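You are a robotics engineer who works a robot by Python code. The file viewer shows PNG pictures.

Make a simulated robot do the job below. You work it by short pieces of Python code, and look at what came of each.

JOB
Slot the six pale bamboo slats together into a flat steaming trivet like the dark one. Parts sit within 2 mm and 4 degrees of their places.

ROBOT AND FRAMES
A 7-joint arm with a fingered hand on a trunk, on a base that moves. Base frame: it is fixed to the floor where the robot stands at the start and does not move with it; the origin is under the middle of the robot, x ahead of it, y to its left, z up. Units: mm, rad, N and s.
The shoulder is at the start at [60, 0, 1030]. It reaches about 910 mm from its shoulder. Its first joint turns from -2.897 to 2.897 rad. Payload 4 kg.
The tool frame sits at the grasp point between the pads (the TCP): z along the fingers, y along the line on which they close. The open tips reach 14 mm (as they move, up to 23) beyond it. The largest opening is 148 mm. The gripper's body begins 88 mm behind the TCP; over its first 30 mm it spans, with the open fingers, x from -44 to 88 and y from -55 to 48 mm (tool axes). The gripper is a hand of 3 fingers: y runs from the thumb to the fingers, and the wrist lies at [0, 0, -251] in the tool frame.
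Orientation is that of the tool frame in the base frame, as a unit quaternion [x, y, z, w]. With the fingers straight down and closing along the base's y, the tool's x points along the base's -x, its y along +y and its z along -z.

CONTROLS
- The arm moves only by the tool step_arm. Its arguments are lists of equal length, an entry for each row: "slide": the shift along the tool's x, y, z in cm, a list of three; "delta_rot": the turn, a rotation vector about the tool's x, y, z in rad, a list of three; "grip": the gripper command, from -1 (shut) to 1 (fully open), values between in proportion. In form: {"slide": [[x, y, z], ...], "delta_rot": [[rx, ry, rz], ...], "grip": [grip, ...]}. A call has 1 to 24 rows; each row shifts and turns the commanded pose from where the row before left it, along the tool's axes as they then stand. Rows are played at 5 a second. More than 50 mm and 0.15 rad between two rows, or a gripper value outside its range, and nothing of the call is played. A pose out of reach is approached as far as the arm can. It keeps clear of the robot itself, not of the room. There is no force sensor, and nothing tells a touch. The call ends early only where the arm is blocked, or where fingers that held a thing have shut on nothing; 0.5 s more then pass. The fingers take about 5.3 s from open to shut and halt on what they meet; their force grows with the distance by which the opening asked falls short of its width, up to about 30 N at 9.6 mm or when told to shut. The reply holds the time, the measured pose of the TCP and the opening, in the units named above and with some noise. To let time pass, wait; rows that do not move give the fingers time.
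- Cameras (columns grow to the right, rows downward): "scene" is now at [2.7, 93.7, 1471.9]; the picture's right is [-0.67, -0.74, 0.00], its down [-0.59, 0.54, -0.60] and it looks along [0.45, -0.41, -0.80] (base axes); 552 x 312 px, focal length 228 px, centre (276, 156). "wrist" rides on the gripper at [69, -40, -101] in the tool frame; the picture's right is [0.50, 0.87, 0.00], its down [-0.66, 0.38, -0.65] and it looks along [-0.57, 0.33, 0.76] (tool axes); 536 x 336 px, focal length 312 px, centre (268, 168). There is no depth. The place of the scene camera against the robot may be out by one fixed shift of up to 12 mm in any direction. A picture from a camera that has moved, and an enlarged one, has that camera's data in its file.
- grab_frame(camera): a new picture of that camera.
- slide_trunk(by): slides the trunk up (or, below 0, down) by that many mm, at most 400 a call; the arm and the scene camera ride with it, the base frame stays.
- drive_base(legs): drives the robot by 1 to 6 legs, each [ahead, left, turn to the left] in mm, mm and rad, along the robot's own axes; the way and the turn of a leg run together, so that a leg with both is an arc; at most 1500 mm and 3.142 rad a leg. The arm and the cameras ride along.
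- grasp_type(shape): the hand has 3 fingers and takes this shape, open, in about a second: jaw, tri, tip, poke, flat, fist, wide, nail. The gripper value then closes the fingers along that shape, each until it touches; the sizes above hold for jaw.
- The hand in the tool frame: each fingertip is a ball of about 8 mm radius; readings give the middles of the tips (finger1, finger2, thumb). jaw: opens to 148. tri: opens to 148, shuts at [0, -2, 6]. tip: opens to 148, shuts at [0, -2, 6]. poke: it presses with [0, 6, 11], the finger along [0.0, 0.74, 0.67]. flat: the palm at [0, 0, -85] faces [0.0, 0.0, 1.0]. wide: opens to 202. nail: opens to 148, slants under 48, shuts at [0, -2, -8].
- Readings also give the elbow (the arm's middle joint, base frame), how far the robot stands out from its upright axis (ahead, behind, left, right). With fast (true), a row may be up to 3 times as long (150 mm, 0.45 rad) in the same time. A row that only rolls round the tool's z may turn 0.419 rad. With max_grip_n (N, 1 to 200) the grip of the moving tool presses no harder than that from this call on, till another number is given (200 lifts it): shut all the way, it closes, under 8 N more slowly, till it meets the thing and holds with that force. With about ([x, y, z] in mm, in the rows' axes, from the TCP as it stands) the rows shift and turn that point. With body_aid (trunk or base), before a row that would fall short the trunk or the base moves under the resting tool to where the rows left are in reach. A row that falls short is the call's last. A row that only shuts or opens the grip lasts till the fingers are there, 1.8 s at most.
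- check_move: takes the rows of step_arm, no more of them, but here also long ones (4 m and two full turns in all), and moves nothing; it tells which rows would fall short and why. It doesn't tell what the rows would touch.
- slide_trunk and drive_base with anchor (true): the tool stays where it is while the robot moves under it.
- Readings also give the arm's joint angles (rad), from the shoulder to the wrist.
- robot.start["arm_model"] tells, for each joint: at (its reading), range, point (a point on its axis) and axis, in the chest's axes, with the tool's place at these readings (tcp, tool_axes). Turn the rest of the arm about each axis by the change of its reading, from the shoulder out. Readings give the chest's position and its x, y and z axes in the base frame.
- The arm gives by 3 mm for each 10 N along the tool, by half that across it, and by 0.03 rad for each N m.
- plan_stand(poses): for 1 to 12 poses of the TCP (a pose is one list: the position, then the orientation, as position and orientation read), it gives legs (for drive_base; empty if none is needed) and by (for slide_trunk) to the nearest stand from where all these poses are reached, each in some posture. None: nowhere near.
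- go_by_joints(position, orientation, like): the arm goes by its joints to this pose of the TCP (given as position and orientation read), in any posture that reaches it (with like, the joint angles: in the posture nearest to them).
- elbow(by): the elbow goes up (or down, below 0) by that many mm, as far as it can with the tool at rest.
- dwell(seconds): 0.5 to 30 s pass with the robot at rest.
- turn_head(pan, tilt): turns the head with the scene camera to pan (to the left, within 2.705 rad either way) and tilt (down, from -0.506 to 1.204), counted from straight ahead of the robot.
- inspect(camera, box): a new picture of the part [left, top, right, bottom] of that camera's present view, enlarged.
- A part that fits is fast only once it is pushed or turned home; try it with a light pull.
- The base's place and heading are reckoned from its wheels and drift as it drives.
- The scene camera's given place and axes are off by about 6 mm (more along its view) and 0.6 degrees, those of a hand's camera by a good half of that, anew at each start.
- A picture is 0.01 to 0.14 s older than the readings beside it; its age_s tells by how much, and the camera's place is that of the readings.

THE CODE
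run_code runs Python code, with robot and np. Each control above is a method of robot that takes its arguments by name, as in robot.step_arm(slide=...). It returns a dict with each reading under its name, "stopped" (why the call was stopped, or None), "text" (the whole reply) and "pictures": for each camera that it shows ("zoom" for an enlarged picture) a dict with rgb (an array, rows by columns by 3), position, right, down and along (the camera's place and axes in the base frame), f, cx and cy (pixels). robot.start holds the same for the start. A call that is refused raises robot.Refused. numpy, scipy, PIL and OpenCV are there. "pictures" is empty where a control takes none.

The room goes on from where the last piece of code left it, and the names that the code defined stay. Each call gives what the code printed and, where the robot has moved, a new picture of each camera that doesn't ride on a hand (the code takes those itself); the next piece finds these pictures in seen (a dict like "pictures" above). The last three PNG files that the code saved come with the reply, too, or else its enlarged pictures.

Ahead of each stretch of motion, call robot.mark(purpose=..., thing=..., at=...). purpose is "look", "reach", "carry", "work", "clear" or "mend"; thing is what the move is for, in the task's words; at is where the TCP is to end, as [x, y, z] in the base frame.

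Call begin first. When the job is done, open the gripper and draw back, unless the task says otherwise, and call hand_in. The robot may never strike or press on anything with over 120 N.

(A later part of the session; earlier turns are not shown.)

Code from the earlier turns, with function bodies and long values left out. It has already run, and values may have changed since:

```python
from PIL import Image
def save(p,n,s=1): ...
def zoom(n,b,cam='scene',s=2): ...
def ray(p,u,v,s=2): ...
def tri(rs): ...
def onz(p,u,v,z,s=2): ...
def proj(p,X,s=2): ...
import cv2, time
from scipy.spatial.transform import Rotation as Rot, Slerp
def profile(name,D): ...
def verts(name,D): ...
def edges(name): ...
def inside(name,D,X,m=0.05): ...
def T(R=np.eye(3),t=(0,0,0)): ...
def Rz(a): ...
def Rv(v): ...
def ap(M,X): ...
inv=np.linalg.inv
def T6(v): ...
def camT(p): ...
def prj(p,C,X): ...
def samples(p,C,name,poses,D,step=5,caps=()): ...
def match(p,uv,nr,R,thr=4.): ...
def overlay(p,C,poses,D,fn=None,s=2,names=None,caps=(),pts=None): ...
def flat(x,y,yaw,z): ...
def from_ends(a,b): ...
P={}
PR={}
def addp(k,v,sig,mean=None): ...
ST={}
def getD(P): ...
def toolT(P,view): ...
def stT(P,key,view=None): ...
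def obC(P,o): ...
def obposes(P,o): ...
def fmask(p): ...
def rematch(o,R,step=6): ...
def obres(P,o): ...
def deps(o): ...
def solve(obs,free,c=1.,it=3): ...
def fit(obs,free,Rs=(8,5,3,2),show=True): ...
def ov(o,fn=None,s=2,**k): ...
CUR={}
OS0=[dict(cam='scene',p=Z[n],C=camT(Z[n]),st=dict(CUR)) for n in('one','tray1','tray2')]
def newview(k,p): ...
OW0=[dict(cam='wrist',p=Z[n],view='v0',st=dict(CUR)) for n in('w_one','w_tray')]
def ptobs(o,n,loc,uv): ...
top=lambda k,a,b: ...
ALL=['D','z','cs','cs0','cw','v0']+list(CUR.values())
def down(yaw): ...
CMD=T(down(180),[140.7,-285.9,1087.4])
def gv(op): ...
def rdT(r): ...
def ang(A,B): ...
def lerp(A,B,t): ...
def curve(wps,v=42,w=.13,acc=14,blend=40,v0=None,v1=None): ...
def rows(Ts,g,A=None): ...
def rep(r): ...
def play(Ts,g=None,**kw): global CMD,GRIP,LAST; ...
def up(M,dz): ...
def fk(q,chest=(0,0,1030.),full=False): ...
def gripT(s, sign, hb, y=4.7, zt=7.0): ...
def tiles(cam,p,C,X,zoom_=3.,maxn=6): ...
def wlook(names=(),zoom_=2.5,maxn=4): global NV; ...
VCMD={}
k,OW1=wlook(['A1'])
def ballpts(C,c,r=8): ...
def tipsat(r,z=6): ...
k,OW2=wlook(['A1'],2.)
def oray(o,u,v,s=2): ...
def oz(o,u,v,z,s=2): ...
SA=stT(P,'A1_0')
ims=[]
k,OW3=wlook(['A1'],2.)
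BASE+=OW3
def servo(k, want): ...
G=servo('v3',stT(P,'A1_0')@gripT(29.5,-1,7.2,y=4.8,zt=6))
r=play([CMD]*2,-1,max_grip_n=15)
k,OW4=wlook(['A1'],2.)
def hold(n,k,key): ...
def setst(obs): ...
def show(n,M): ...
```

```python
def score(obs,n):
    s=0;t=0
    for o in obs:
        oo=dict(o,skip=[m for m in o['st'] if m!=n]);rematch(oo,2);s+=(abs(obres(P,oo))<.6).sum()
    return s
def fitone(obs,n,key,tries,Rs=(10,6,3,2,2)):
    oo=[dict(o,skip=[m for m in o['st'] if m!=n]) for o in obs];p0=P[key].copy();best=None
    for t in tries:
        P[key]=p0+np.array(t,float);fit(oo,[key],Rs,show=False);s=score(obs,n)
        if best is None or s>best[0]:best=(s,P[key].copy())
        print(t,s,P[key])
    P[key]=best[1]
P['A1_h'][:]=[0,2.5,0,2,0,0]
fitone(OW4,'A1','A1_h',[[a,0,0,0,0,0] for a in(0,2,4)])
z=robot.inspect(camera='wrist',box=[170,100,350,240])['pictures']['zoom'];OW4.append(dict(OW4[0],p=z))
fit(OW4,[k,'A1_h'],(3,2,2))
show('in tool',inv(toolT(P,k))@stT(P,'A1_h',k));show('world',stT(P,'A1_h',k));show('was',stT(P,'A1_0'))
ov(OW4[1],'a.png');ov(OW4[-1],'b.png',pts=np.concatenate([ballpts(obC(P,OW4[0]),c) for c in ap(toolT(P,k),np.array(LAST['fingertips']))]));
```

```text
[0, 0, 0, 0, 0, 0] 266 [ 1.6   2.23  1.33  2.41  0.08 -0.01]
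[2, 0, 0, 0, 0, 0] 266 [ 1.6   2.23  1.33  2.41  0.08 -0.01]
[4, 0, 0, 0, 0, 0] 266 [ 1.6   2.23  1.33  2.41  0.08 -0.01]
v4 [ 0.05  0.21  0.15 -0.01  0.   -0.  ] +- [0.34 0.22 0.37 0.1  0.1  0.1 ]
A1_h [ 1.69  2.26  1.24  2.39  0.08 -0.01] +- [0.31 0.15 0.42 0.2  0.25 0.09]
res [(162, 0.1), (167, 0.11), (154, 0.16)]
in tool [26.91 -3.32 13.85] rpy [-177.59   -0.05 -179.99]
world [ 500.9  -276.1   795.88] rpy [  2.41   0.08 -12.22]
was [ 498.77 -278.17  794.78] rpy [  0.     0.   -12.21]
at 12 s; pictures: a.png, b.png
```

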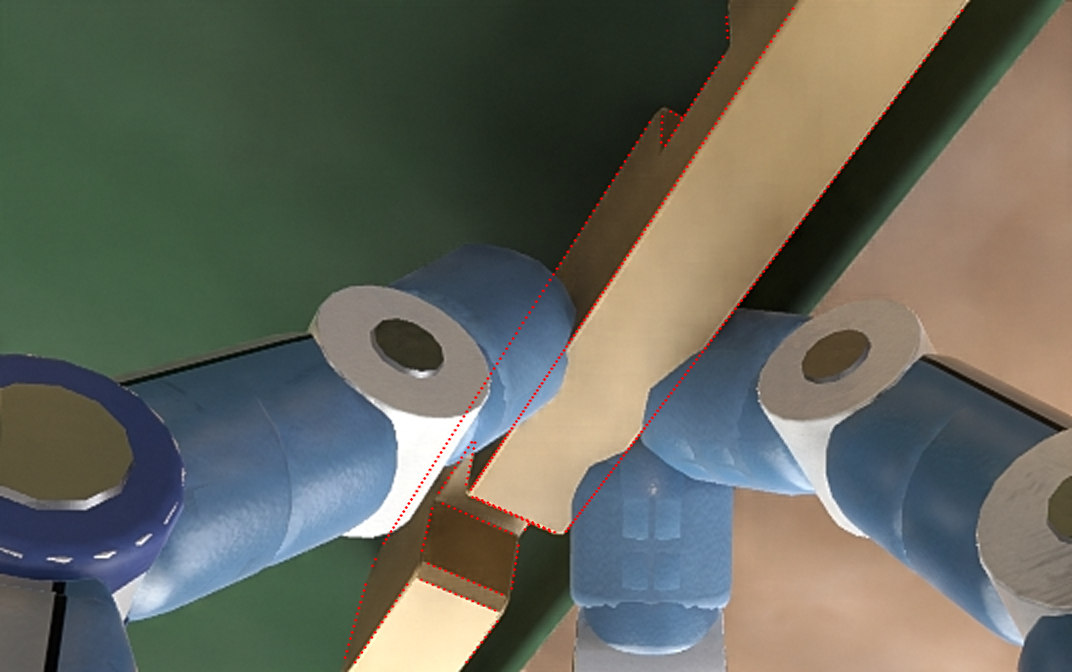

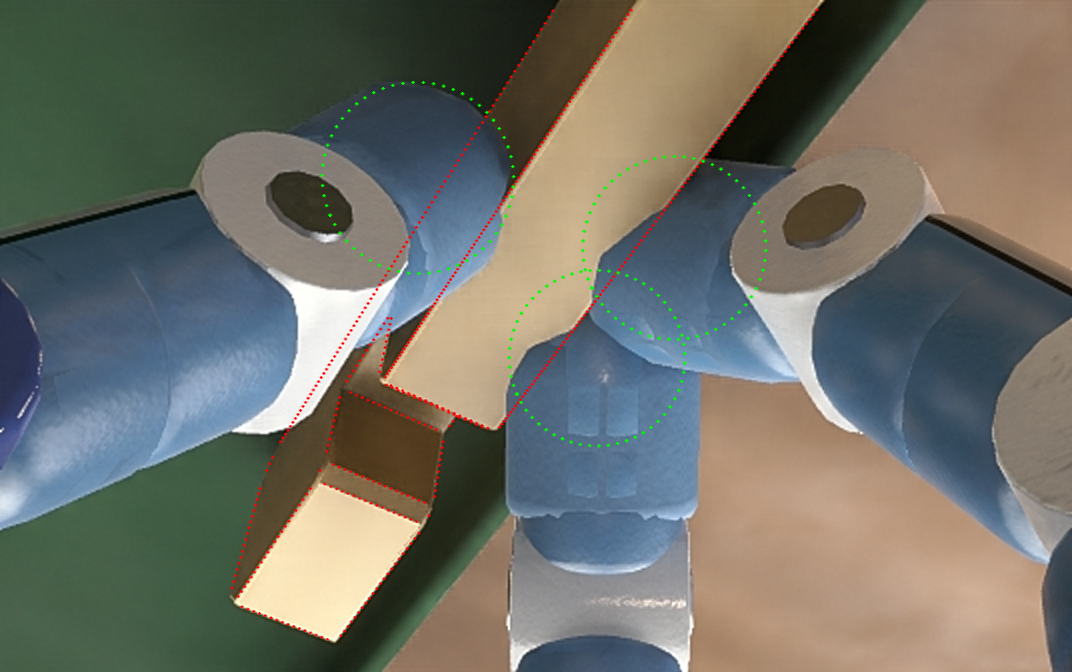

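```python
def inhand(key):return ST[key][1]@T6(P[key])
REL=dict(A1=flat(55,0,-90,0),A3=flat(-55,0,90,0))
def goal(n):return stT(P,CUR['B2'])@REL[n]@inv(inhand(CUR[n]))
Gp=goal('A1');print(Gp)
assert np.linalg.norm(Gp[:3,3]-[436,17,804])<6
robot.mark(purpose='carry',thing='first short bamboo slat',at=Gp[:3,3].round().tolist())
r=play(curve([CMD,up(CMD,55),up(Gp,60),up(Gp,31)],v=36,acc=9,blend=30,v0=6,v1=5))
k,OW5=wlook(['A1','B2'],2.)
ov(OW5[0],'a.png');
```

```text
[[ -0.97   0.23  -0.01 435.94]
 [  0.23   0.97  -0.04  18.15]
 [ -0.    -0.04  -1.   803.93]
 [  0.     0.     0.     1.  ]]
t 15.6 stop None pos [435.4, 18.9, 834.4] err [-0.54  0.75 -0.53] [-0.03 -0.12  0.  ] open 12.7 tips [[3.7, 4.4, 4.8], [-8.1, 5.1, 3.1], [0.4, -17.0, 5.5]] 
  q [-0.675, 0.483, -0.703, 2.133, 0.429, 0.682, -1.651] elbow [215.7, 90.9, 1313.7] chest [1.1, -0.4, 1029.1]
v5 view-cmd [-0.52  0.43 -0.79] [ 0.05 -0.12  0.08]
at 16 s; pictures: scene, a.png
```

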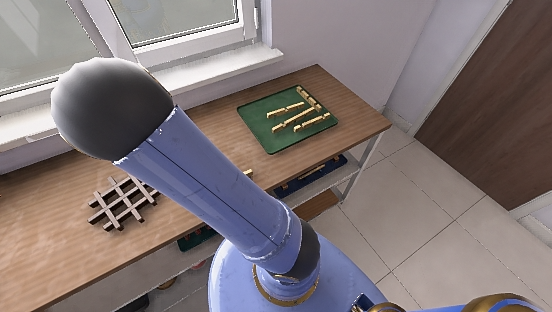

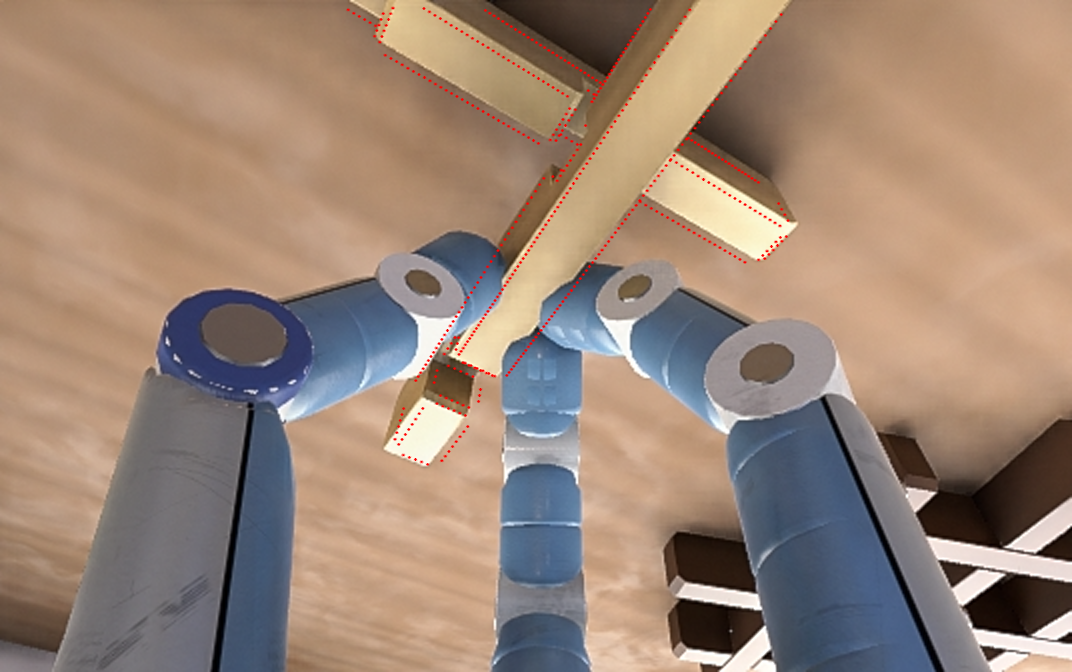

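```python
hold('A1',k,'A1_h2')
addp('B2_1',P['B2_0'],[10,10,3]);ST['B2_1']=('flat',0);CUR['B2']='B2_1';setst(OW5)
fitone(OW5,'A1','A1_h2',[[0,0,0,0,0,0],[0,-.5,0,0,0,-1.5]])
fitone(OW5,'B2','B2_1',[[0,0,0],[-2,0.5,0],[-3,1,0]])
fit(OW5,[k,'A1_h2','B2_1'],(3,2,2))
def relshow(n,k):
    E=inv(stT(P,CUR['B2'],k)@REL[n])@stT(P,CUR[n],k);show(n+' vs place',E);return E
show('in tool',inhand('A1_h2'));relshow('A1',k);print(P['B2_0'])
ov(OW5[1],'a.png');ov(OW5[0],'b.png');
```

```text
[0, 0, 0, 0, 0, 0] 384 [ 0.77 -0.08 -1.78  0.72 -1.43 -1.57]
[0, -0.5, 0, 0, 0, -1.5] 385 [ 0.77 -0.08 -1.78  0.72 -1.43 -1.57]
[0, 0, 0] 322 [394.36 -32.67  76.71]
[-2, 0.5, 0] 322 [394.36 -32.67  76.71]
[-3, 1, 0] 322 [394.36 -32.67  76.71]
v5 [-0.01 -0.01 -0.27  0.01 -0.01  0.  ] +- [0.5  0.5  0.24 0.1  0.09 0.1 ]
A1_h2 [ 0.77 -0.08 -1.78  0.72 -1.42 -1.57] +- [0.36 0.12 0.47 0.17 0.3  0.09]
B2_1 [394.47 -32.66  76.73] +- [0.52 0.51 0.12]
res [(205, 0.12), (275, 0.17), (218, 0.15), (84, 0.21)]
in tool [26.14 -3.33 15.63] rpy [-176.86    1.3  -178.36]
A1 vs place [ 2.    0.29 28.65] rpy [ 0.81 -1.53 -1.56]
[396.18 -32.97  76.66]
at 16 s; pictures: a.png, b.png
```

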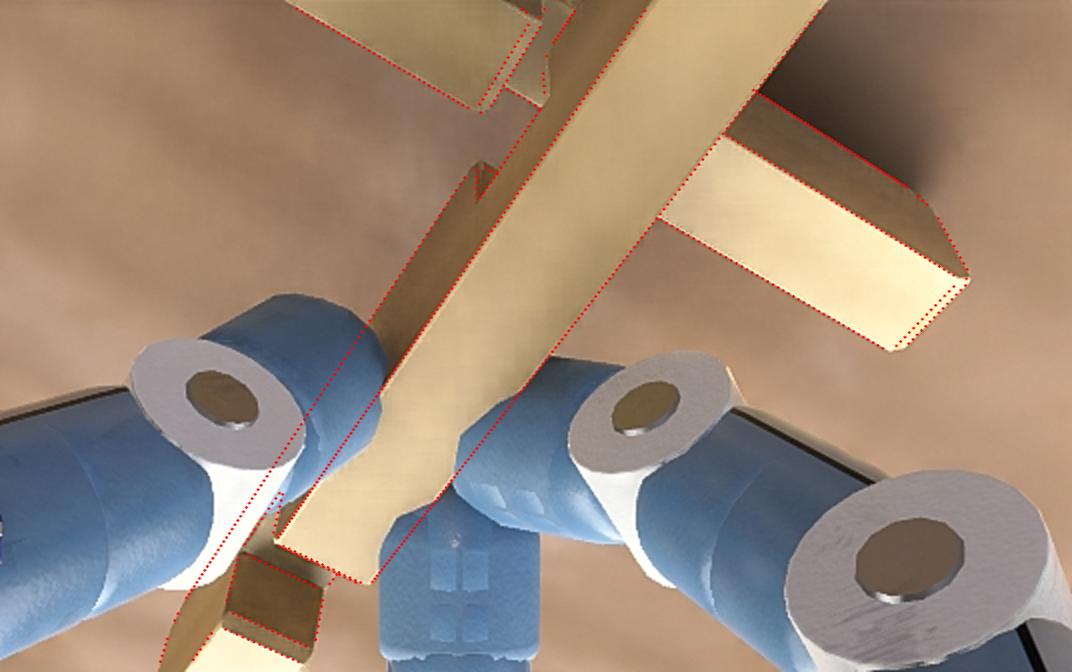

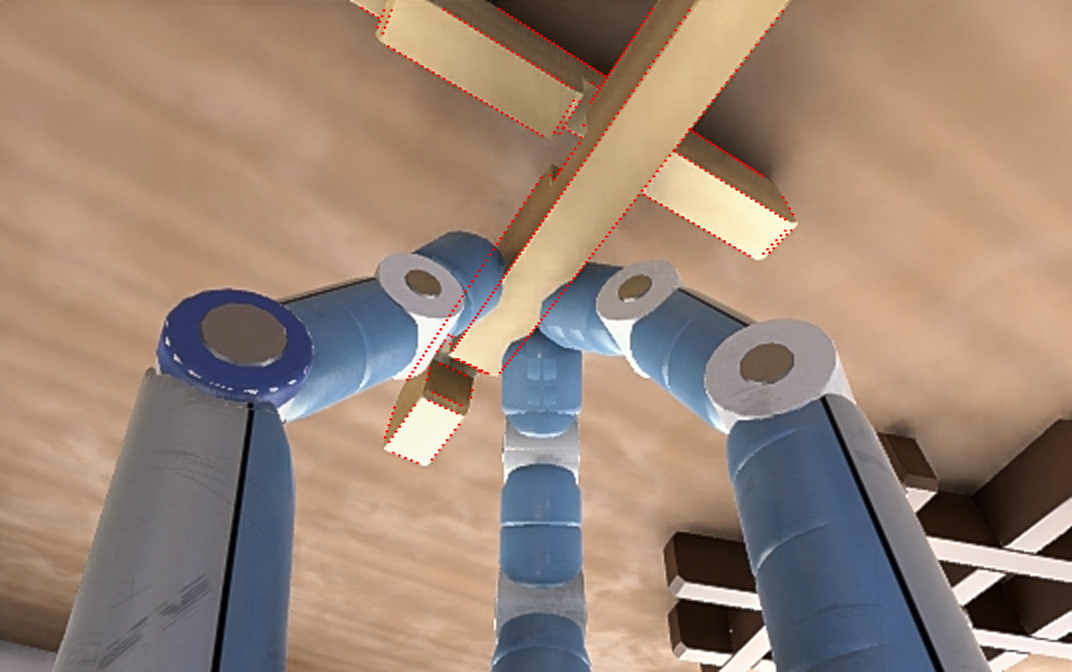

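```python
Gp=servo(k,up(goal('A1'),14.5));print(Gp[:3,3]-CMD[:3,3])
r=play(curve([CMD,up(Gp,10),Gp],v=6,acc=6,blend=2,w=.05))
NH=0
def remeasure(n,others=('B2',),zoom_=2.):
    global NH,k
    NH+=1;k,O=wlook([n]+list(others),zoom_)
    hold(n,k,'%s_h%d'%(n,NH+10));fr=[k,CUR[n]]
    b='B2_%d'%(NH+10);addp(b,P[CUR['B2']],[5,5,2]);ST[b]=('flat',0);CUR['B2']=b;fr.append(b);setst(O)
    fit(O,fr,(10,6,3,2,2));show('in tool',inhand(CUR[n]));relshow(n,k);return O
OW6=remeasure('A1')
ov(OW6[1],'a.png');
```

```text
[ -1.52   1.   -14.91]
t 16.8 stop None pos [434.0, 18.8, 819.2] err [-0.41 -0.35 -0.82] [ 0.12 -0.12 -0.21] open 12.7 tips [[3.7, 4.4, 4.8], [-8.1, 5.1, 3.1], [0.4, -17.0, 5.5]] 
  q [-0.642, 0.529, -0.667, 2.119, 0.443, 0.679, -1.682] elbow [230.1, 99.7, 1304.3] chest [1.2, -0.5, 1029.1]
v6 view-cmd [ 0.49 -0.17 -1.4 ] [ 0.13 -0.09 -0.21]
v6 [ 0.02 -0.03 -0.57  0.01 -0.01  0.  ] +- [0.5  0.5  0.17 0.09 0.08 0.1 ]
A1_h11 [ 0.09  0.02 -0.01 -0.03  0.11 -0.05] +- [0.39 0.14 0.52 0.21 0.33 0.1 ]
B2_11 [394.86 -32.72  76.77] +- [0.51 0.51 0.11]
res [(232, 0.09), (308, 0.17), (224, 0.15), (81, 0.27)]
in tool [26.05 -3.31 15.63] rpy [-176.89    1.19 -178.31]
A1 vs place [ 0.82 -0.21 14.19] rpy [ 0.02  0.15 -0.39]
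at 17 s; pictures: scene, a.png
```

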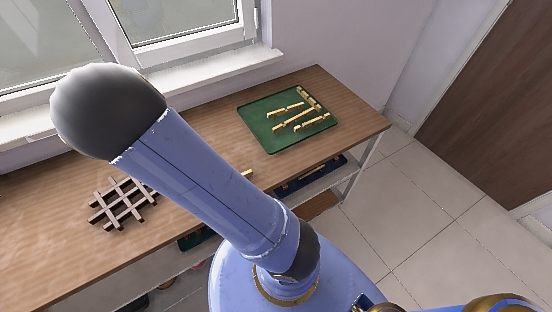

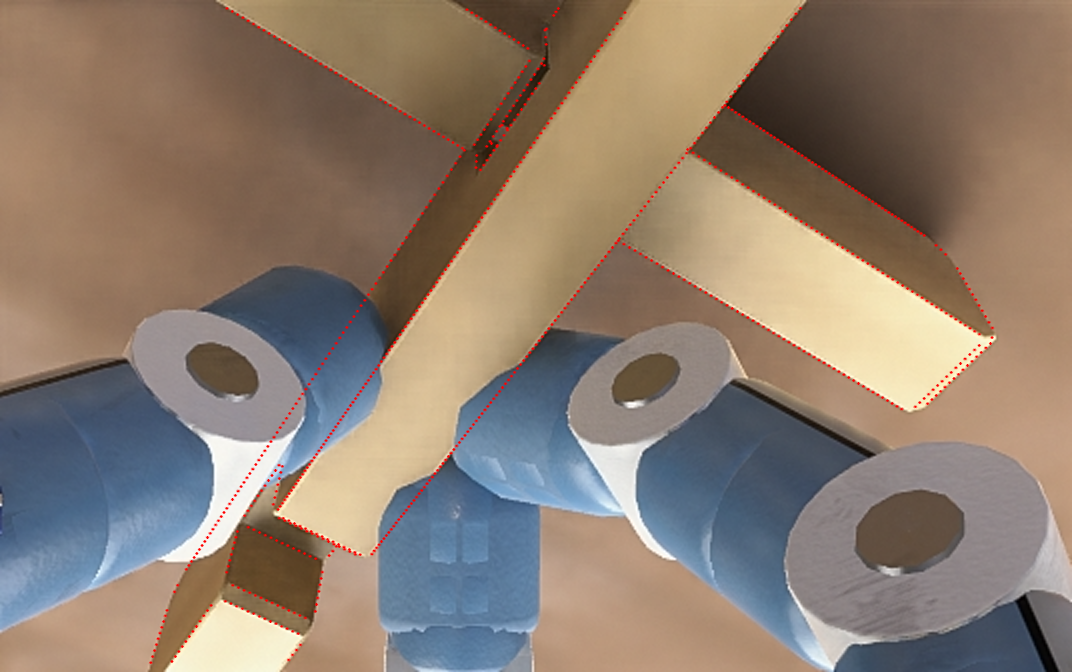

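```python
Gp=servo(k,goal('A1'));print(Gp[:3,3]-CMD[:3,3])
r=play([up(Gp,h) for h in(13,11,8.5,6,3.5,1,-.7)])
OW7=remeasure('A1')
ov(OW7[1],'a.png');
```

```text
[ -0.78   0.59 -14.13]
t 18.4 stop None pos [433.4, 20.0, 805.2] err [-0.24  0.26  0.  ] [ 0.21  0.15 -0.01] open 12.7 tips [[3.7, 4.4, 4.8], [-8.1, 5.1, 3.1], [0.4, -17.0, 5.5]] 
  q [-0.635, 0.565, -0.656, 2.129, 0.492, 0.646, -1.73] elbow [235.2, 105.7, 1300.9] chest [0.9, -0.5, 1029.5]
v7 view-cmd [-0.75 -0.34 -0.86] [ 0.17  0.12 -0.02]
v7 [-0.01  0.   -0.04  0.01 -0.02  0.  ] +- [0.5  0.5  0.14 0.09 0.08 0.1 ]
A1_h12 [ 0.05  0.08 -0.01 -0.03 -0.09 -0.17] +- [0.43 0.16 0.55 0.25 0.32 0.1 ]
B2_12 [393.55 -32.88  77.25] +- [0.51 0.5  0.11]
res [(254, 0.11), (349, 0.19), (230, 0.19), (85, 0.27)]
in tool [26.   -3.23 15.64] rpy [-176.91    1.27 -178.14]
A1 vs place [ 0.55 -0.01 -0.61] rpy [-0.02  0.11 -0.45]
at 18 s; pictures: scene, a.png
```

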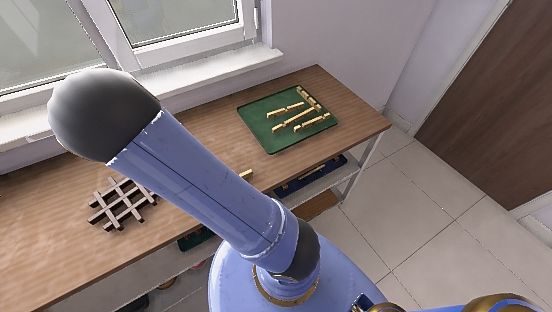

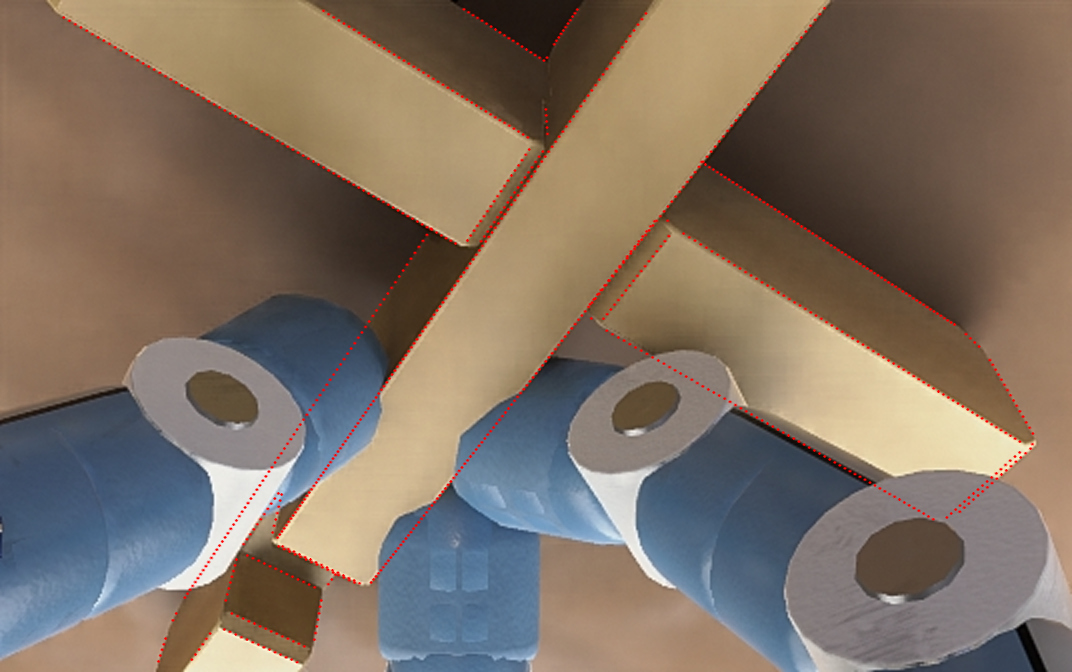

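```python
robot.mark(purpose='clear',thing='first short bamboo slat',at=up(CMD,50)[:3,3].round().tolist())
r=play([CMD],gv(20))
OW8=remeasure('A1')
ov(OW8[1],'a.png');
```

```text
t 19.7 stop None pos [433.8, 18.9, 804.8] err [ 0.16 -0.84 -0.4 ] [ 0.21  0.15 -0.01] open 20.3 tips [[6.4, 6.2, 4.6], [-11.4, 6.7, 4.9], [0.0, -20.7, 6.0]] 
  q [-0.634, 0.567, -0.656, 2.129, 0.494, 0.644, -1.73] elbow [238.5, 105.7, 1296.3] chest [1.1, -0.5, 1029.4]
v8 view-cmd [-0.68 -0.47 -1.39] [ 0.17  0.13 -0.04]
v8 [ 0.    0.   -0.06 -0.   -0.01  0.  ] +- [0.5  0.5  0.15 0.09 0.08 0.1 ]
A1_h13 [-0.53 -0.3   0.55  0.04  0.02 -0.43] +- [0.4  0.15 0.53 0.23 0.32 0.1 ]
B2_13 [393.29 -33.41  77.7 ] +- [0.51 0.5  0.11]
res [(254, 0.37), (352, 0.2), (261, 0.16), (109, 0.24)]
in tool [26.56 -3.54 15.11] rpy [-176.86    1.24 -177.71]
A1 vs place [ 0.66  0.17 -0.54] rpy [ 0.02  0.14 -1.34]
at 20 s; pictures: scene, a.png
```

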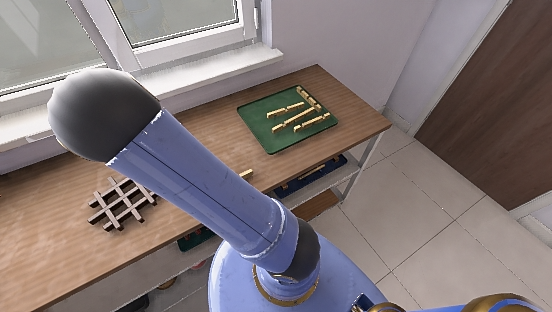

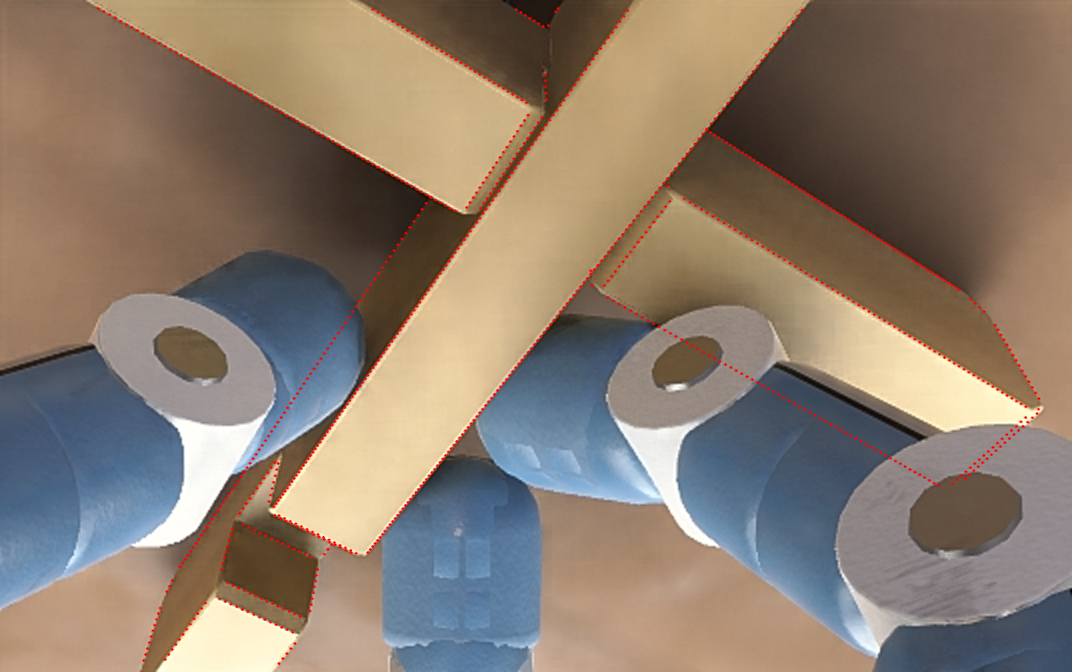

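```python
def settle(n,k,key):
    M=stT(P,CUR[n],k);addp(key,[M[0,3],M[1,3],np.degrees(np.arctan2(M[1,0],M[0,0]))],[5,5,3]);ST[key]=('flat',0);CUR[n]=key
settle('A1',k,'A1_p')
G=stT(P,'A3_0')@gripT(-31,1,4.5,y=4.5,zt=6);print(G[:3,3])
assert np.linalg.norm(G[:3,3]-[383,-504,805])<4
C1=CMD@T(t=(0,.8,0))
r=play([up(C1,.5),up(C1,4),up(C1,12)],gv(25))
robot.mark(purpose='reach',thing='second short bamboo slat (middle notch down)',at=G[:3,3].round().tolist())
r=play(curve([CMD,up(CMD,50),up(G,65),up(G,14)],v=42,acc=11,blend=35,v0=12,v1=5),gv(38))
k,OW9=wlook(['A3'],2.)
ALL.append(k)
fit(OW9,[k],(10,6),show=False)
fit(BASE+OW9,ALL,(8,4,2))
BASE+=OW9
show('in tool',inv(toolT(P,k))@stT(P,'A3_0'))
ov(OW9[0],'a.png');
```

```text
[ 383.05 -504.21  805.28]
t 21.1 stop None pos [434.2, 20.5, 815.9] err [ 0.41 -0.02 -1.25] [ 0.21  0.15 -0.01] open 26.4 tips [[18.0, 11.3, 6.1], [-18.5, 10.6, 5.4], [0.0, -20.7, 6.0]] 
  q [-0.653, 0.541, -0.677, 2.122, 0.464, 0.674, -1.705] elbow [230.7, 101.5, 1304.4] chest [1.1, -0.4, 1029.4]
t 25.0 stop None pos [382.6, -504.0, 819.0] err [-0.45  0.21 -0.28] [ 0.02  0.16 -0.07] open 38.1 tips [[22.0, 13.6, 5.9], [-22.7, 14.4, 6.2], [0.3, -26.3, 6.4]] 
  q [0.595, 1.133, -0.876, 1.105, 0.826, 1.239, -1.176] elbow [305.7, -197.7, 1153.1] chest [1.1, -0.7, 1029.7]
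v9 view-cmd [ 0.7  -1.64 -1.22] [ 0.07  0.12 -0.01]
D [220.1  175.1   55.01  11.92  23.8   12.37   1.47   2.95  12.08] +- [0.23 0.2  0.04 0.03 0.08 0.09 0.06 0.1  0.1 ]
z [778.72   4.86] +- [1.27 0.47]
cs [ 1.38  3.34 -0.76 -0.19  0.45  0.28] +- [3.39 3.37 4.63 0.1  0.12 0.09]
cs0 [-6.78  1.98 -4.08] +- [3.79 3.73 4.28]
cw [-0.67 -3.4  -1.61  0.23 -0.2  -0.24] +- [0.28 0.79 0.92 0.08 0.09 0.09]
v0 [-0.31 -0.35 -0.07  0.05 -0.01  0.04] +- [0.41 0.45 0.45 0.07 0.08 0.07]
B2_0 [393.27 -34.51  76.86] +- [0.74 0.44 0.11]
A1_0 [ 496.55 -279.37  -12.03] +- [0.46 0.34 0.11]
B1_0 [ 511.01 -446.61   72.79] +- [0.47 0.4  0.16]
A2_0 [ 446.15 -429.94   83.24] +- [0.42 0.33 0.11]
A3_0 [ 384.26 -474.7    77.05] +- [0.44 0.35 0.12]
B3_0 [ 497.36 -574.65  -12.02] +- [0.57 0.48 0.22]
v1 [-0.8   0.73  0.13 -0.08 -0.05 -0.04] +- [0.33 0.32 0.38 0.09 0.1  0.07]
v2 [ 0.1  -0.65  0.15  0.05  0.02  0.  ] +- [0.31 0.32 0.32 0.08 0.08 0.06]
v3 [ 0.44 -0.36 -0.29  0.03  0.01  0.03] +- [0.32 0.31 0.31 0.08 0.09 0.07]
v9 [ 0.54 -0.56  0.05 -0.    0.02 -0.05] +- [0.47 0.41 0.32 0.08 0.09 0.08]
res [(242, 0.11), (520, 0.1), (511, 0.1), (281, 0.11), (348, 0.14), (136, 0.2), (221, 0.2), (122, 0.2), (311, 0.13), (374, 0.11), (6, 0.66), (198, 0.12), (237, 0.1), (214, 0.08), (354, 0.11), (295, 0.14), (271, 0.2)]
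in tool [29.89 -5.97 22.57] rpy [179.87  -0.06  -0.17]
at 25 s; pictures: scene, a.png
```

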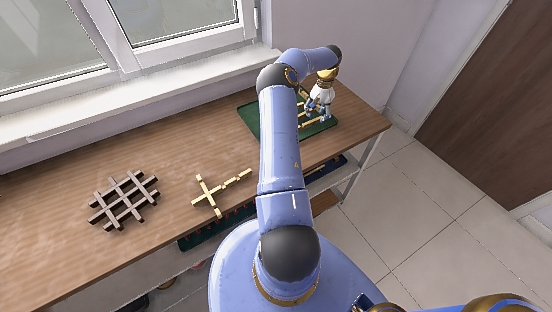

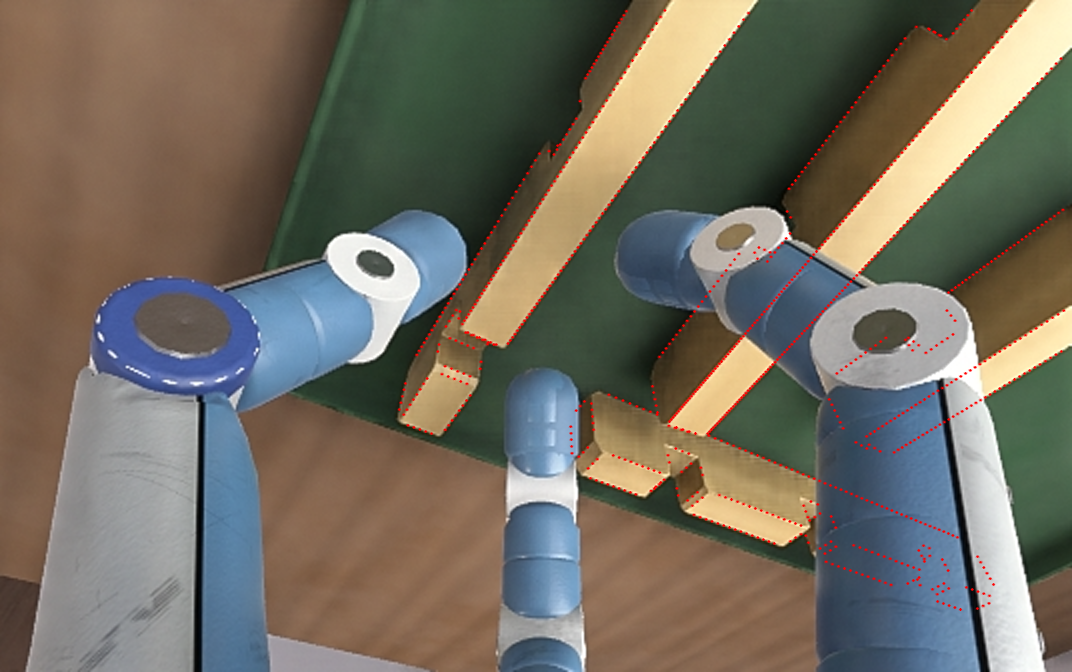

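```python
G=servo(k,stT(P,'A3_0')@gripT(-31,1,4.5,y=4.7,zt=6));print(G[:3,3]-CMD[:3,3])
assert np.linalg.norm(G[:3,3]-CMD[:3,3])<15
r=play(curve([CMD,G],v=7,acc=7))
r=play([CMD]*2,-1,max_grip_n=15)
def gripcheck(n):
    global k,NH
    NH+=1;k,O=wlook([n],2.);was=stT(P,CUR[n],k);hold(n,k,'%s_h%d'%(n,NH+10));setst(O)
    fitone(O,n,CUR[n],[[a,b,0,0,0,0] for a,b in((0,0),(2,1),(-2,-1))])
    fit(O,[k,CUR[n]],(3,2,2));show('in tool',inhand(CUR[n]));show('moved',inv(was)@stT(P,CUR[n],k));return O
OW10=gripcheck('A3')
ov(OW10[1],'a.png')
NS=0
def slook(names,zoom_=6,maxn=3):
    p=robot.grab_frame(camera='scene')['pictures']['scene'];o=dict(cam='scene',p=p,C=camT(p),st=dict(CUR),view=k)
    ps=obposes(P,o);X=np.concatenate([ap(ps[n],verts(n,getD(P))) for n in names])
    return [dict(o,p=z,C=camT(z)) for z in tiles('scene',p,obC(P,o),X,zoom_,maxn)]
def renew(names):
    global NH
    NH+=1
    for n in names:
        b='%s_%d'%(n,NH+10);addp(b,P[CUR[n]],[5,5,3]);ST[b]=('flat',0);CUR[n]=b
    return [CUR[n] for n in names]
fr=renew(['B2','A1']);OS1=slook(['B2','A1']);print(OS1[0]['p']['position'],OS1[0]['p']['along'])
fit(OS1,fr,(8,5,3,2,2));relshow('A1',k);ov(OS1[0],'b.png');
```

```text
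[ -1.44  -0.76 -12.03]
t 26.0 stop None pos [381.8, -506.3, 807.1] err [ 0.19 -1.33 -0.15] [ 0.1   0.28 -0.24] open 38.1 tips [[22.0, 13.6, 5.9], [-22.7, 14.4, 6.2], [0.3, -26.3, 6.4]] 
  q [0.588, 1.161, -0.895, 1.107, 0.862, 1.23, -1.192] elbow [306.7, -198.9, 1141.0] chest [1.1, -0.7, 1029.5]
t 28.3 stop None pos [381.8, -506.2, 807.2] err [ 0.19 -1.23 -0.05] [ 0.1   0.28 -0.24] open 14.8 tips [[6.0, 6.1, 3.0], [-5.1, 5.6, 3.8], [-0.4, -17.2, 4.9]] 
  q [0.588, 1.161, -0.895, 1.107, 0.862, 1.23, -1.192] elbow [306.7, -198.9, 1141.0] chest [1.1, -0.7, 1029.5]
v10 view-cmd [-0.08 -1.74 -2.43] [ 0.13  0.15 -0.22]
[0, 0, 0, 0, 0, 0] 417 [-0.4   0.78  0.62 -3.42  0.73  0.32]
[2, 1, 0, 0, 0, 0] 345 [ 2.84  0.78  0.52 -3.39  1.02  0.21]
[-2, -1, 0, 0, 0, 0] 417 [-0.4   0.78  0.62 -3.42  0.73  0.32]
v10 [ 0.65  0.94 -0.59  0.   -0.02 -0.09] +- [0.15 0.15 0.19 0.08 0.08 0.07]
A3_h14 [-0.4   0.78  0.62 -3.42  0.73  0.32] +- [0.29 0.11 0.34 0.15 0.26 0.09]
res [(334, 0.13), (258, 0.18), (227, 0.06)]
in tool [31.38 -5.43  8.74] rpy [176.53  -0.77  -0.55]
moved [ 0.24 -0.12  1.21] rpy [-3.42  0.75  0.39]
[   2.9   93.5 1471.9] [ 0.45 -0.41 -0.8 ]
B2_15 [393.8  -33.35  78.61] +- [0.22 0.17 0.17]
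A1_15 [406.62  20.31  -8.99] +- [0.3 0.1 0.1]
res [(241, 0.36), (151, 0.31)]
A1 vs place [1.96 0.13 0.  ] rpy [0.  0.  2.4]
at 28 s; pictures: scene, a.png, b.png
```

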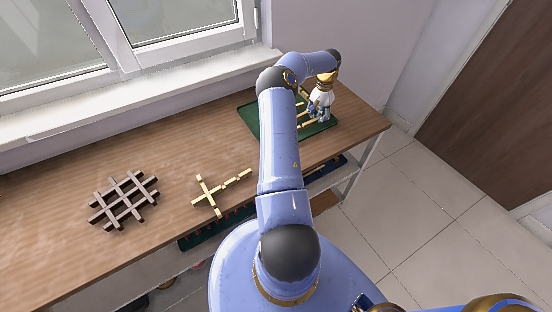

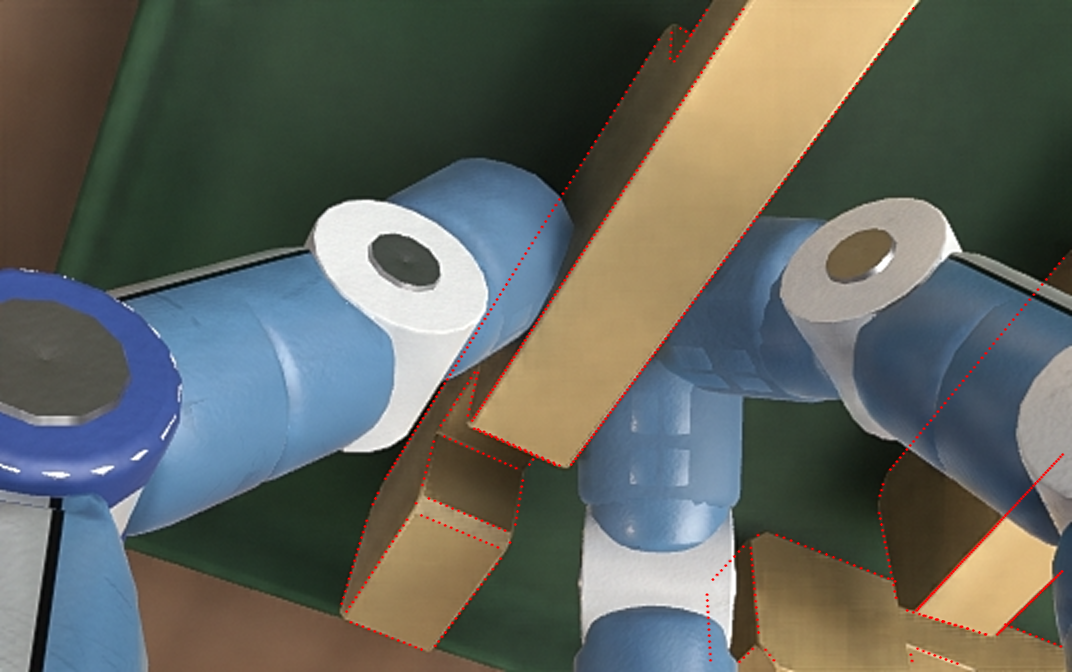

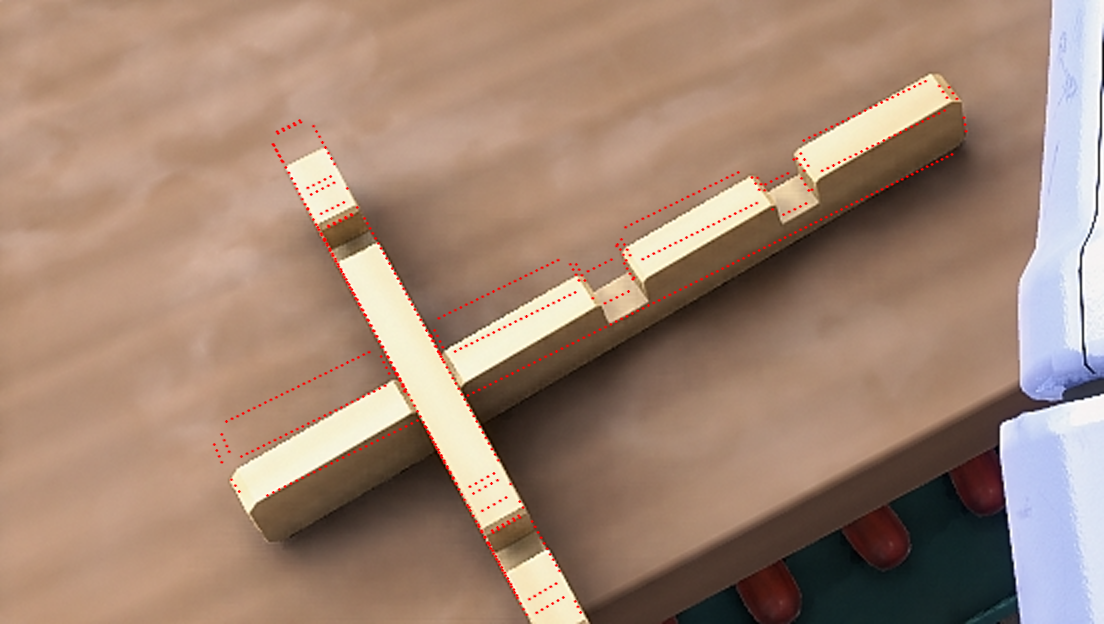

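```python
fitone(OS1,'B2',CUR['B2'],[[-6,1,2.5],[-7,1.5,3]])
fitone(OS1,'A1',CUR['A1'],[[-10,1.6,0],[-11.5,1.8,0]])
fit(OS1,fr,(3,2,2));relshow('A1',k);ov(OS1[0],'b.png')
Gp=goal('A3');print(Gp)
```

```text
[-6, 1, 2.5] 357 [387.28 -32.42  82.98]
[-7, 1.5, 3] 357 [387.28 -32.42  82.98]
[-10, 1.6, 0] 270 [394.03  22.31  -8.97]
[-11.5, 1.8, 0] 270 [394.03  22.31  -8.97]
B2_15 [387.28 -32.42  82.98] +- [0.08 0.12 0.07]
A1_15 [394.03  22.31  -8.97] +- [0.17 0.08 0.09]
res [(396, 0.12), (274, 0.14)]
A1 vs place [0.02 0.14 0.  ] rpy [ 0.    0.   -1.95]
[[ -0.99   0.13  -0.02 412.55]
 [  0.13   0.99  -0.06 -85.29]
 [  0.01  -0.06  -1.   798.62]
 [  0.     0.     0.     1.  ]]
at 28 s; pictures: b.png
```

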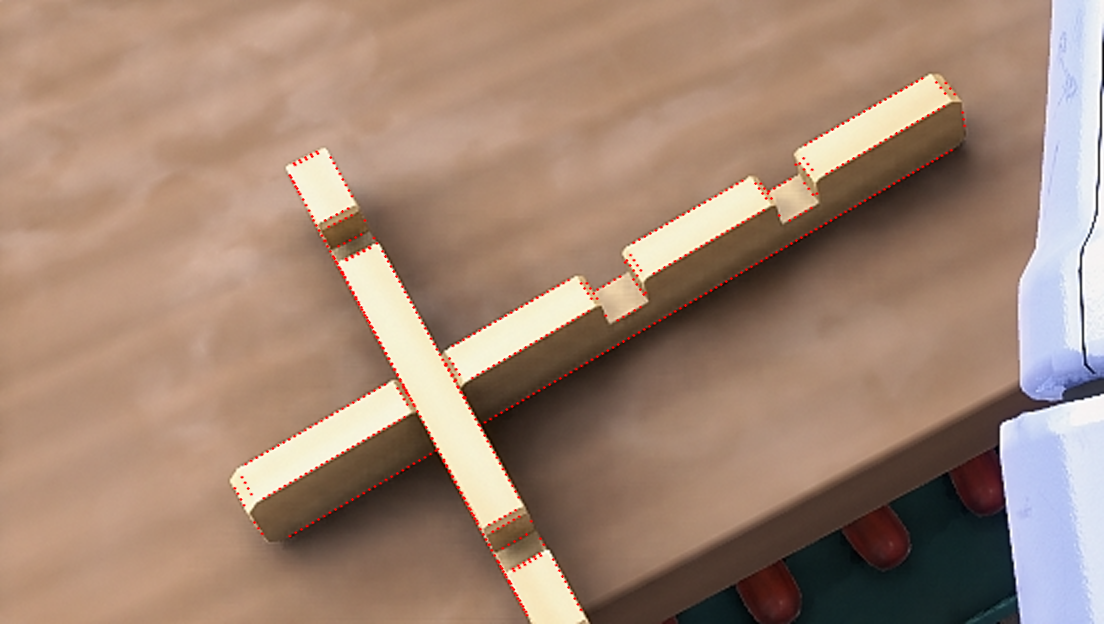

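```python
assert np.linalg.norm(Gp[:3,3]-[412,-85,799])<3
robot.mark(purpose='carry',thing='second short bamboo slat',at=Gp[:3,3].round().tolist())
r=play(curve([CMD,up(CMD,62),up(Gp,66),up(Gp,30)],v=38,acc=10,blend=28,v0=6,v1=5))
def remeasure(n,placed,zoom_=2.,tries=None):
    global NH,k
    k,O=wlook([n]+list(placed),zoom_)
    fr=renew(placed);hold(n,k,'%s_h%d'%(n,NH+10));fr+=[CUR[n]];setst(O)
    fit(O,[k],(10,6),show=False)
    fitone(O,n,CUR[n],tries or [[0]*6,[1.5,0,-1,0,0,0],[-1.5,0,-1,0,0,0]])
    fit(O,[k]+fr,(6,3,2,2));show('in tool',inhand(CUR[n]))
    for m in [n]+list(placed):
        if m!='B2':relshow(m,k)
    return O
OW11=remeasure('A3',['B2','A1'])
ov(OW11[1],'a.png');ov(OW11[0],'b.png');
```

```text
t 32.4 stop None pos [412.1, -86.0, 828.5] err [-0.45 -0.71 -0.12] [ 0.08 -0.18 -0.31] open 14.7 tips [[6.0, 6.1, 3.0], [-5.1, 5.6, 3.8], [-0.4, -17.2, 4.9]] 
  q [-0.419, 0.475, -0.716, 2.187, 0.422, 0.634, -2.021] elbow [230.0, 52.0, 1318.8] chest [1.1, -0.5, 1029.3]
v11 view-cmd [-0.41 -0.43 -2.86] [ 0.09  0.05 -0.21]
[0, 0, 0, 0, 0, 0] 444 [-0.01 -0.06 -0.29 -0.46  0.68 -0.15]
[1.5, 0, -1, 0, 0, 0] 456 [ 0.05 -0.06 -0.27 -0.48  0.73 -0.16]
[-1.5, 0, -1, 0, 0, 0] 445 [-0.01 -0.06 -0.29 -0.46  0.68 -0.15]
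v11 [-0.01 -0.07 -0.95  0.01 -0.04  0.  ] +- [0.5  0.49 0.15 0.08 0.08 0.1 ]
B2_16 [386.58 -31.49  82.99] +- [0.51 0.5  0.11]
A1_16 [392.94  22.94  -8.9 ] +- [0.58 0.52 0.2 ]
A3_h16 [-0.01 -0.06 -0.29 -0.46  0.68 -0.15] +- [0.23 0.09 0.33 0.16 0.32 0.1 ]
res [(276, 0.1), (452, 0.17), (127, 0.17), (464, 0.15), (195, 0.17)]
in tool [31.37 -5.35  9.02] rpy [176.07  -1.44  -0.37]
A3 vs place [-0.45  1.13 27.81] rpy [-0.53  0.66 -0.37]
A1 vs place [-0.33 -0.19  0.  ] rpy [ 0.    0.   -1.89]
at 32 s; pictures: scene, a.png, b.png
```

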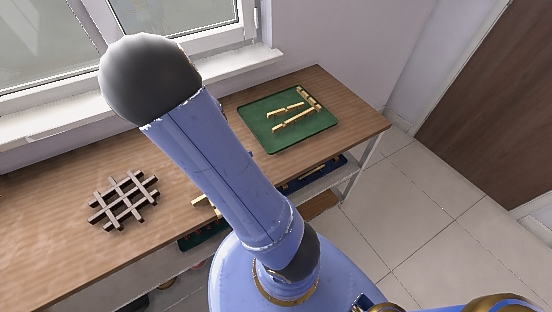

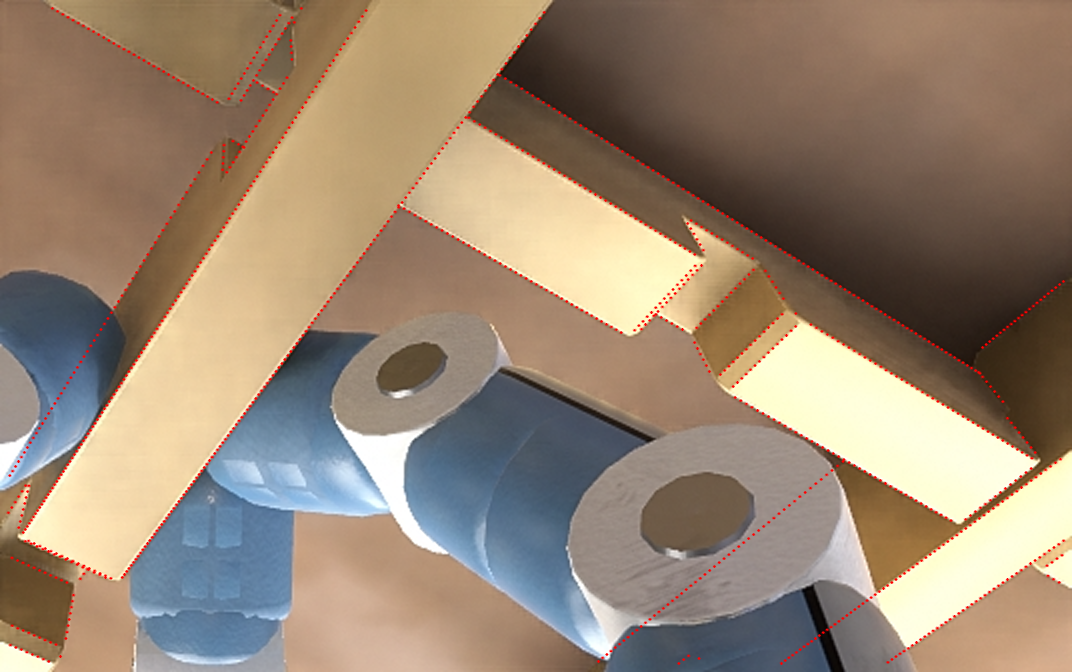

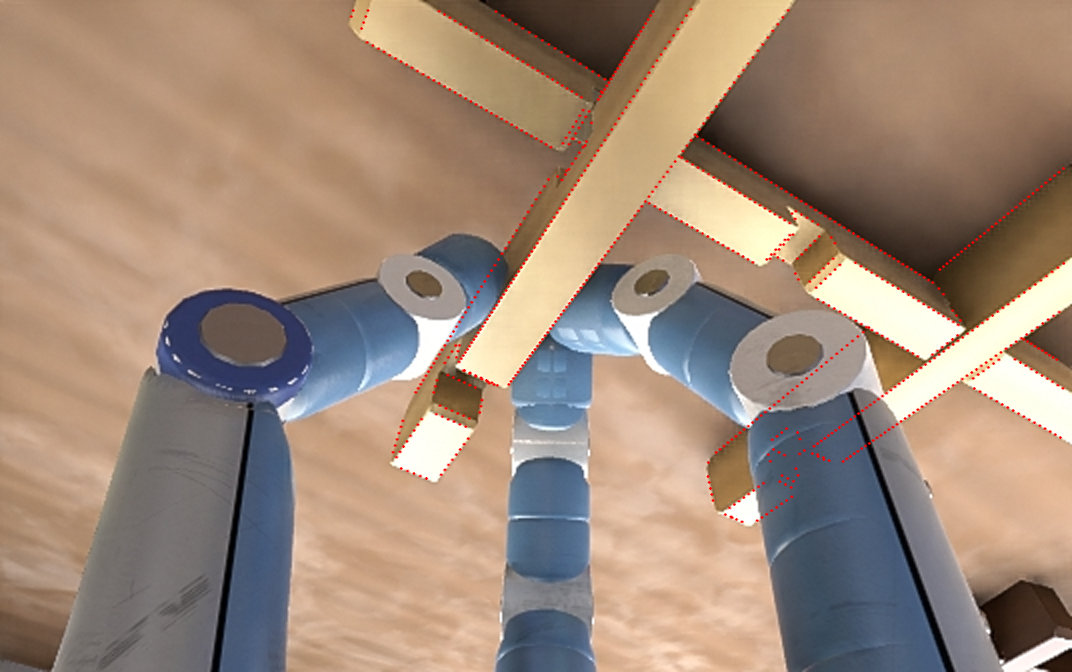

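```python
Gp=servo(k,stT(P,CUR['B2'])@REL['A3']@flat(0,0,-1,0)@inv(inhand(CUR['A3'])));print(Gp[:3,3]-CMD[:3,3])
r=play([up(Gp,h) for h in(25.5,21,16.5,13,10.5,8,5,2.5,1.2)])
OW12=remeasure('A3',['B2','A1'])
ov(OW12[1],'a.png');
```

```text
[ -0.19   0.89 -28.23]
t 34.4 stop None pos [411.7, -84.6, 802.3] err [-0.65 -0.2   0.71] [-0.12 -0.07 -0.27] open 14.7 tips [[6.0, 6.1, 3.0], [-5.1, 5.6, 3.8], [-0.4, -17.2, 4.9]] 
  q [-0.38, 0.543, -0.658, 2.189, 0.464, 0.578, -2.032] elbow [255.5, 55.3, 1300.3] chest [1.0, -0.5, 1029.4]
v12 view-cmd [ 0.45  0.08 -0.31] [-0.14 -0.03 -0.21]
[0, 0, 0, 0, 0, 0] 285 [-0.21  0.06 -0.02  0.07 -0.2   0.12]
[1.5, 0, -1, 0, 0, 0] 285 [-0.21  0.06 -0.01  0.07 -0.2   0.12]
[-1.5, 0, -1, 0, 0, 0] 285 [-0.21  0.06 -0.02  0.07 -0.2   0.12]
v12 [ 0.01  0.    0.16  0.02 -0.05  0.  ] +- [0.49 0.49 0.11 0.07 0.08 0.1 ]
B2_17 [387.26 -31.08  82.89] +- [0.5  0.5  0.11]
A1_17 [393.77  23.37  -8.86] +- [0.57 0.53 0.21]
A3_h17 [-0.21  0.06 -0.02  0.07 -0.2   0.12] +- [0.44 0.15 0.54 0.27 0.34 0.11]
res [(322, 0.1), (342, 0.15), (143, 0.23), (178, 0.12)]
in tool [31.15 -5.4   9.04] rpy [176.14  -1.25  -0.5 ]
A3 vs place [-0.45 -0.02  2.58] rpy [ 0.3  -0.09 -0.77]
A1 vs place [-0.27 -0.16  0.  ] rpy [ 0.    0.   -1.74]
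at 34 s; pictures: scene, a.png
```

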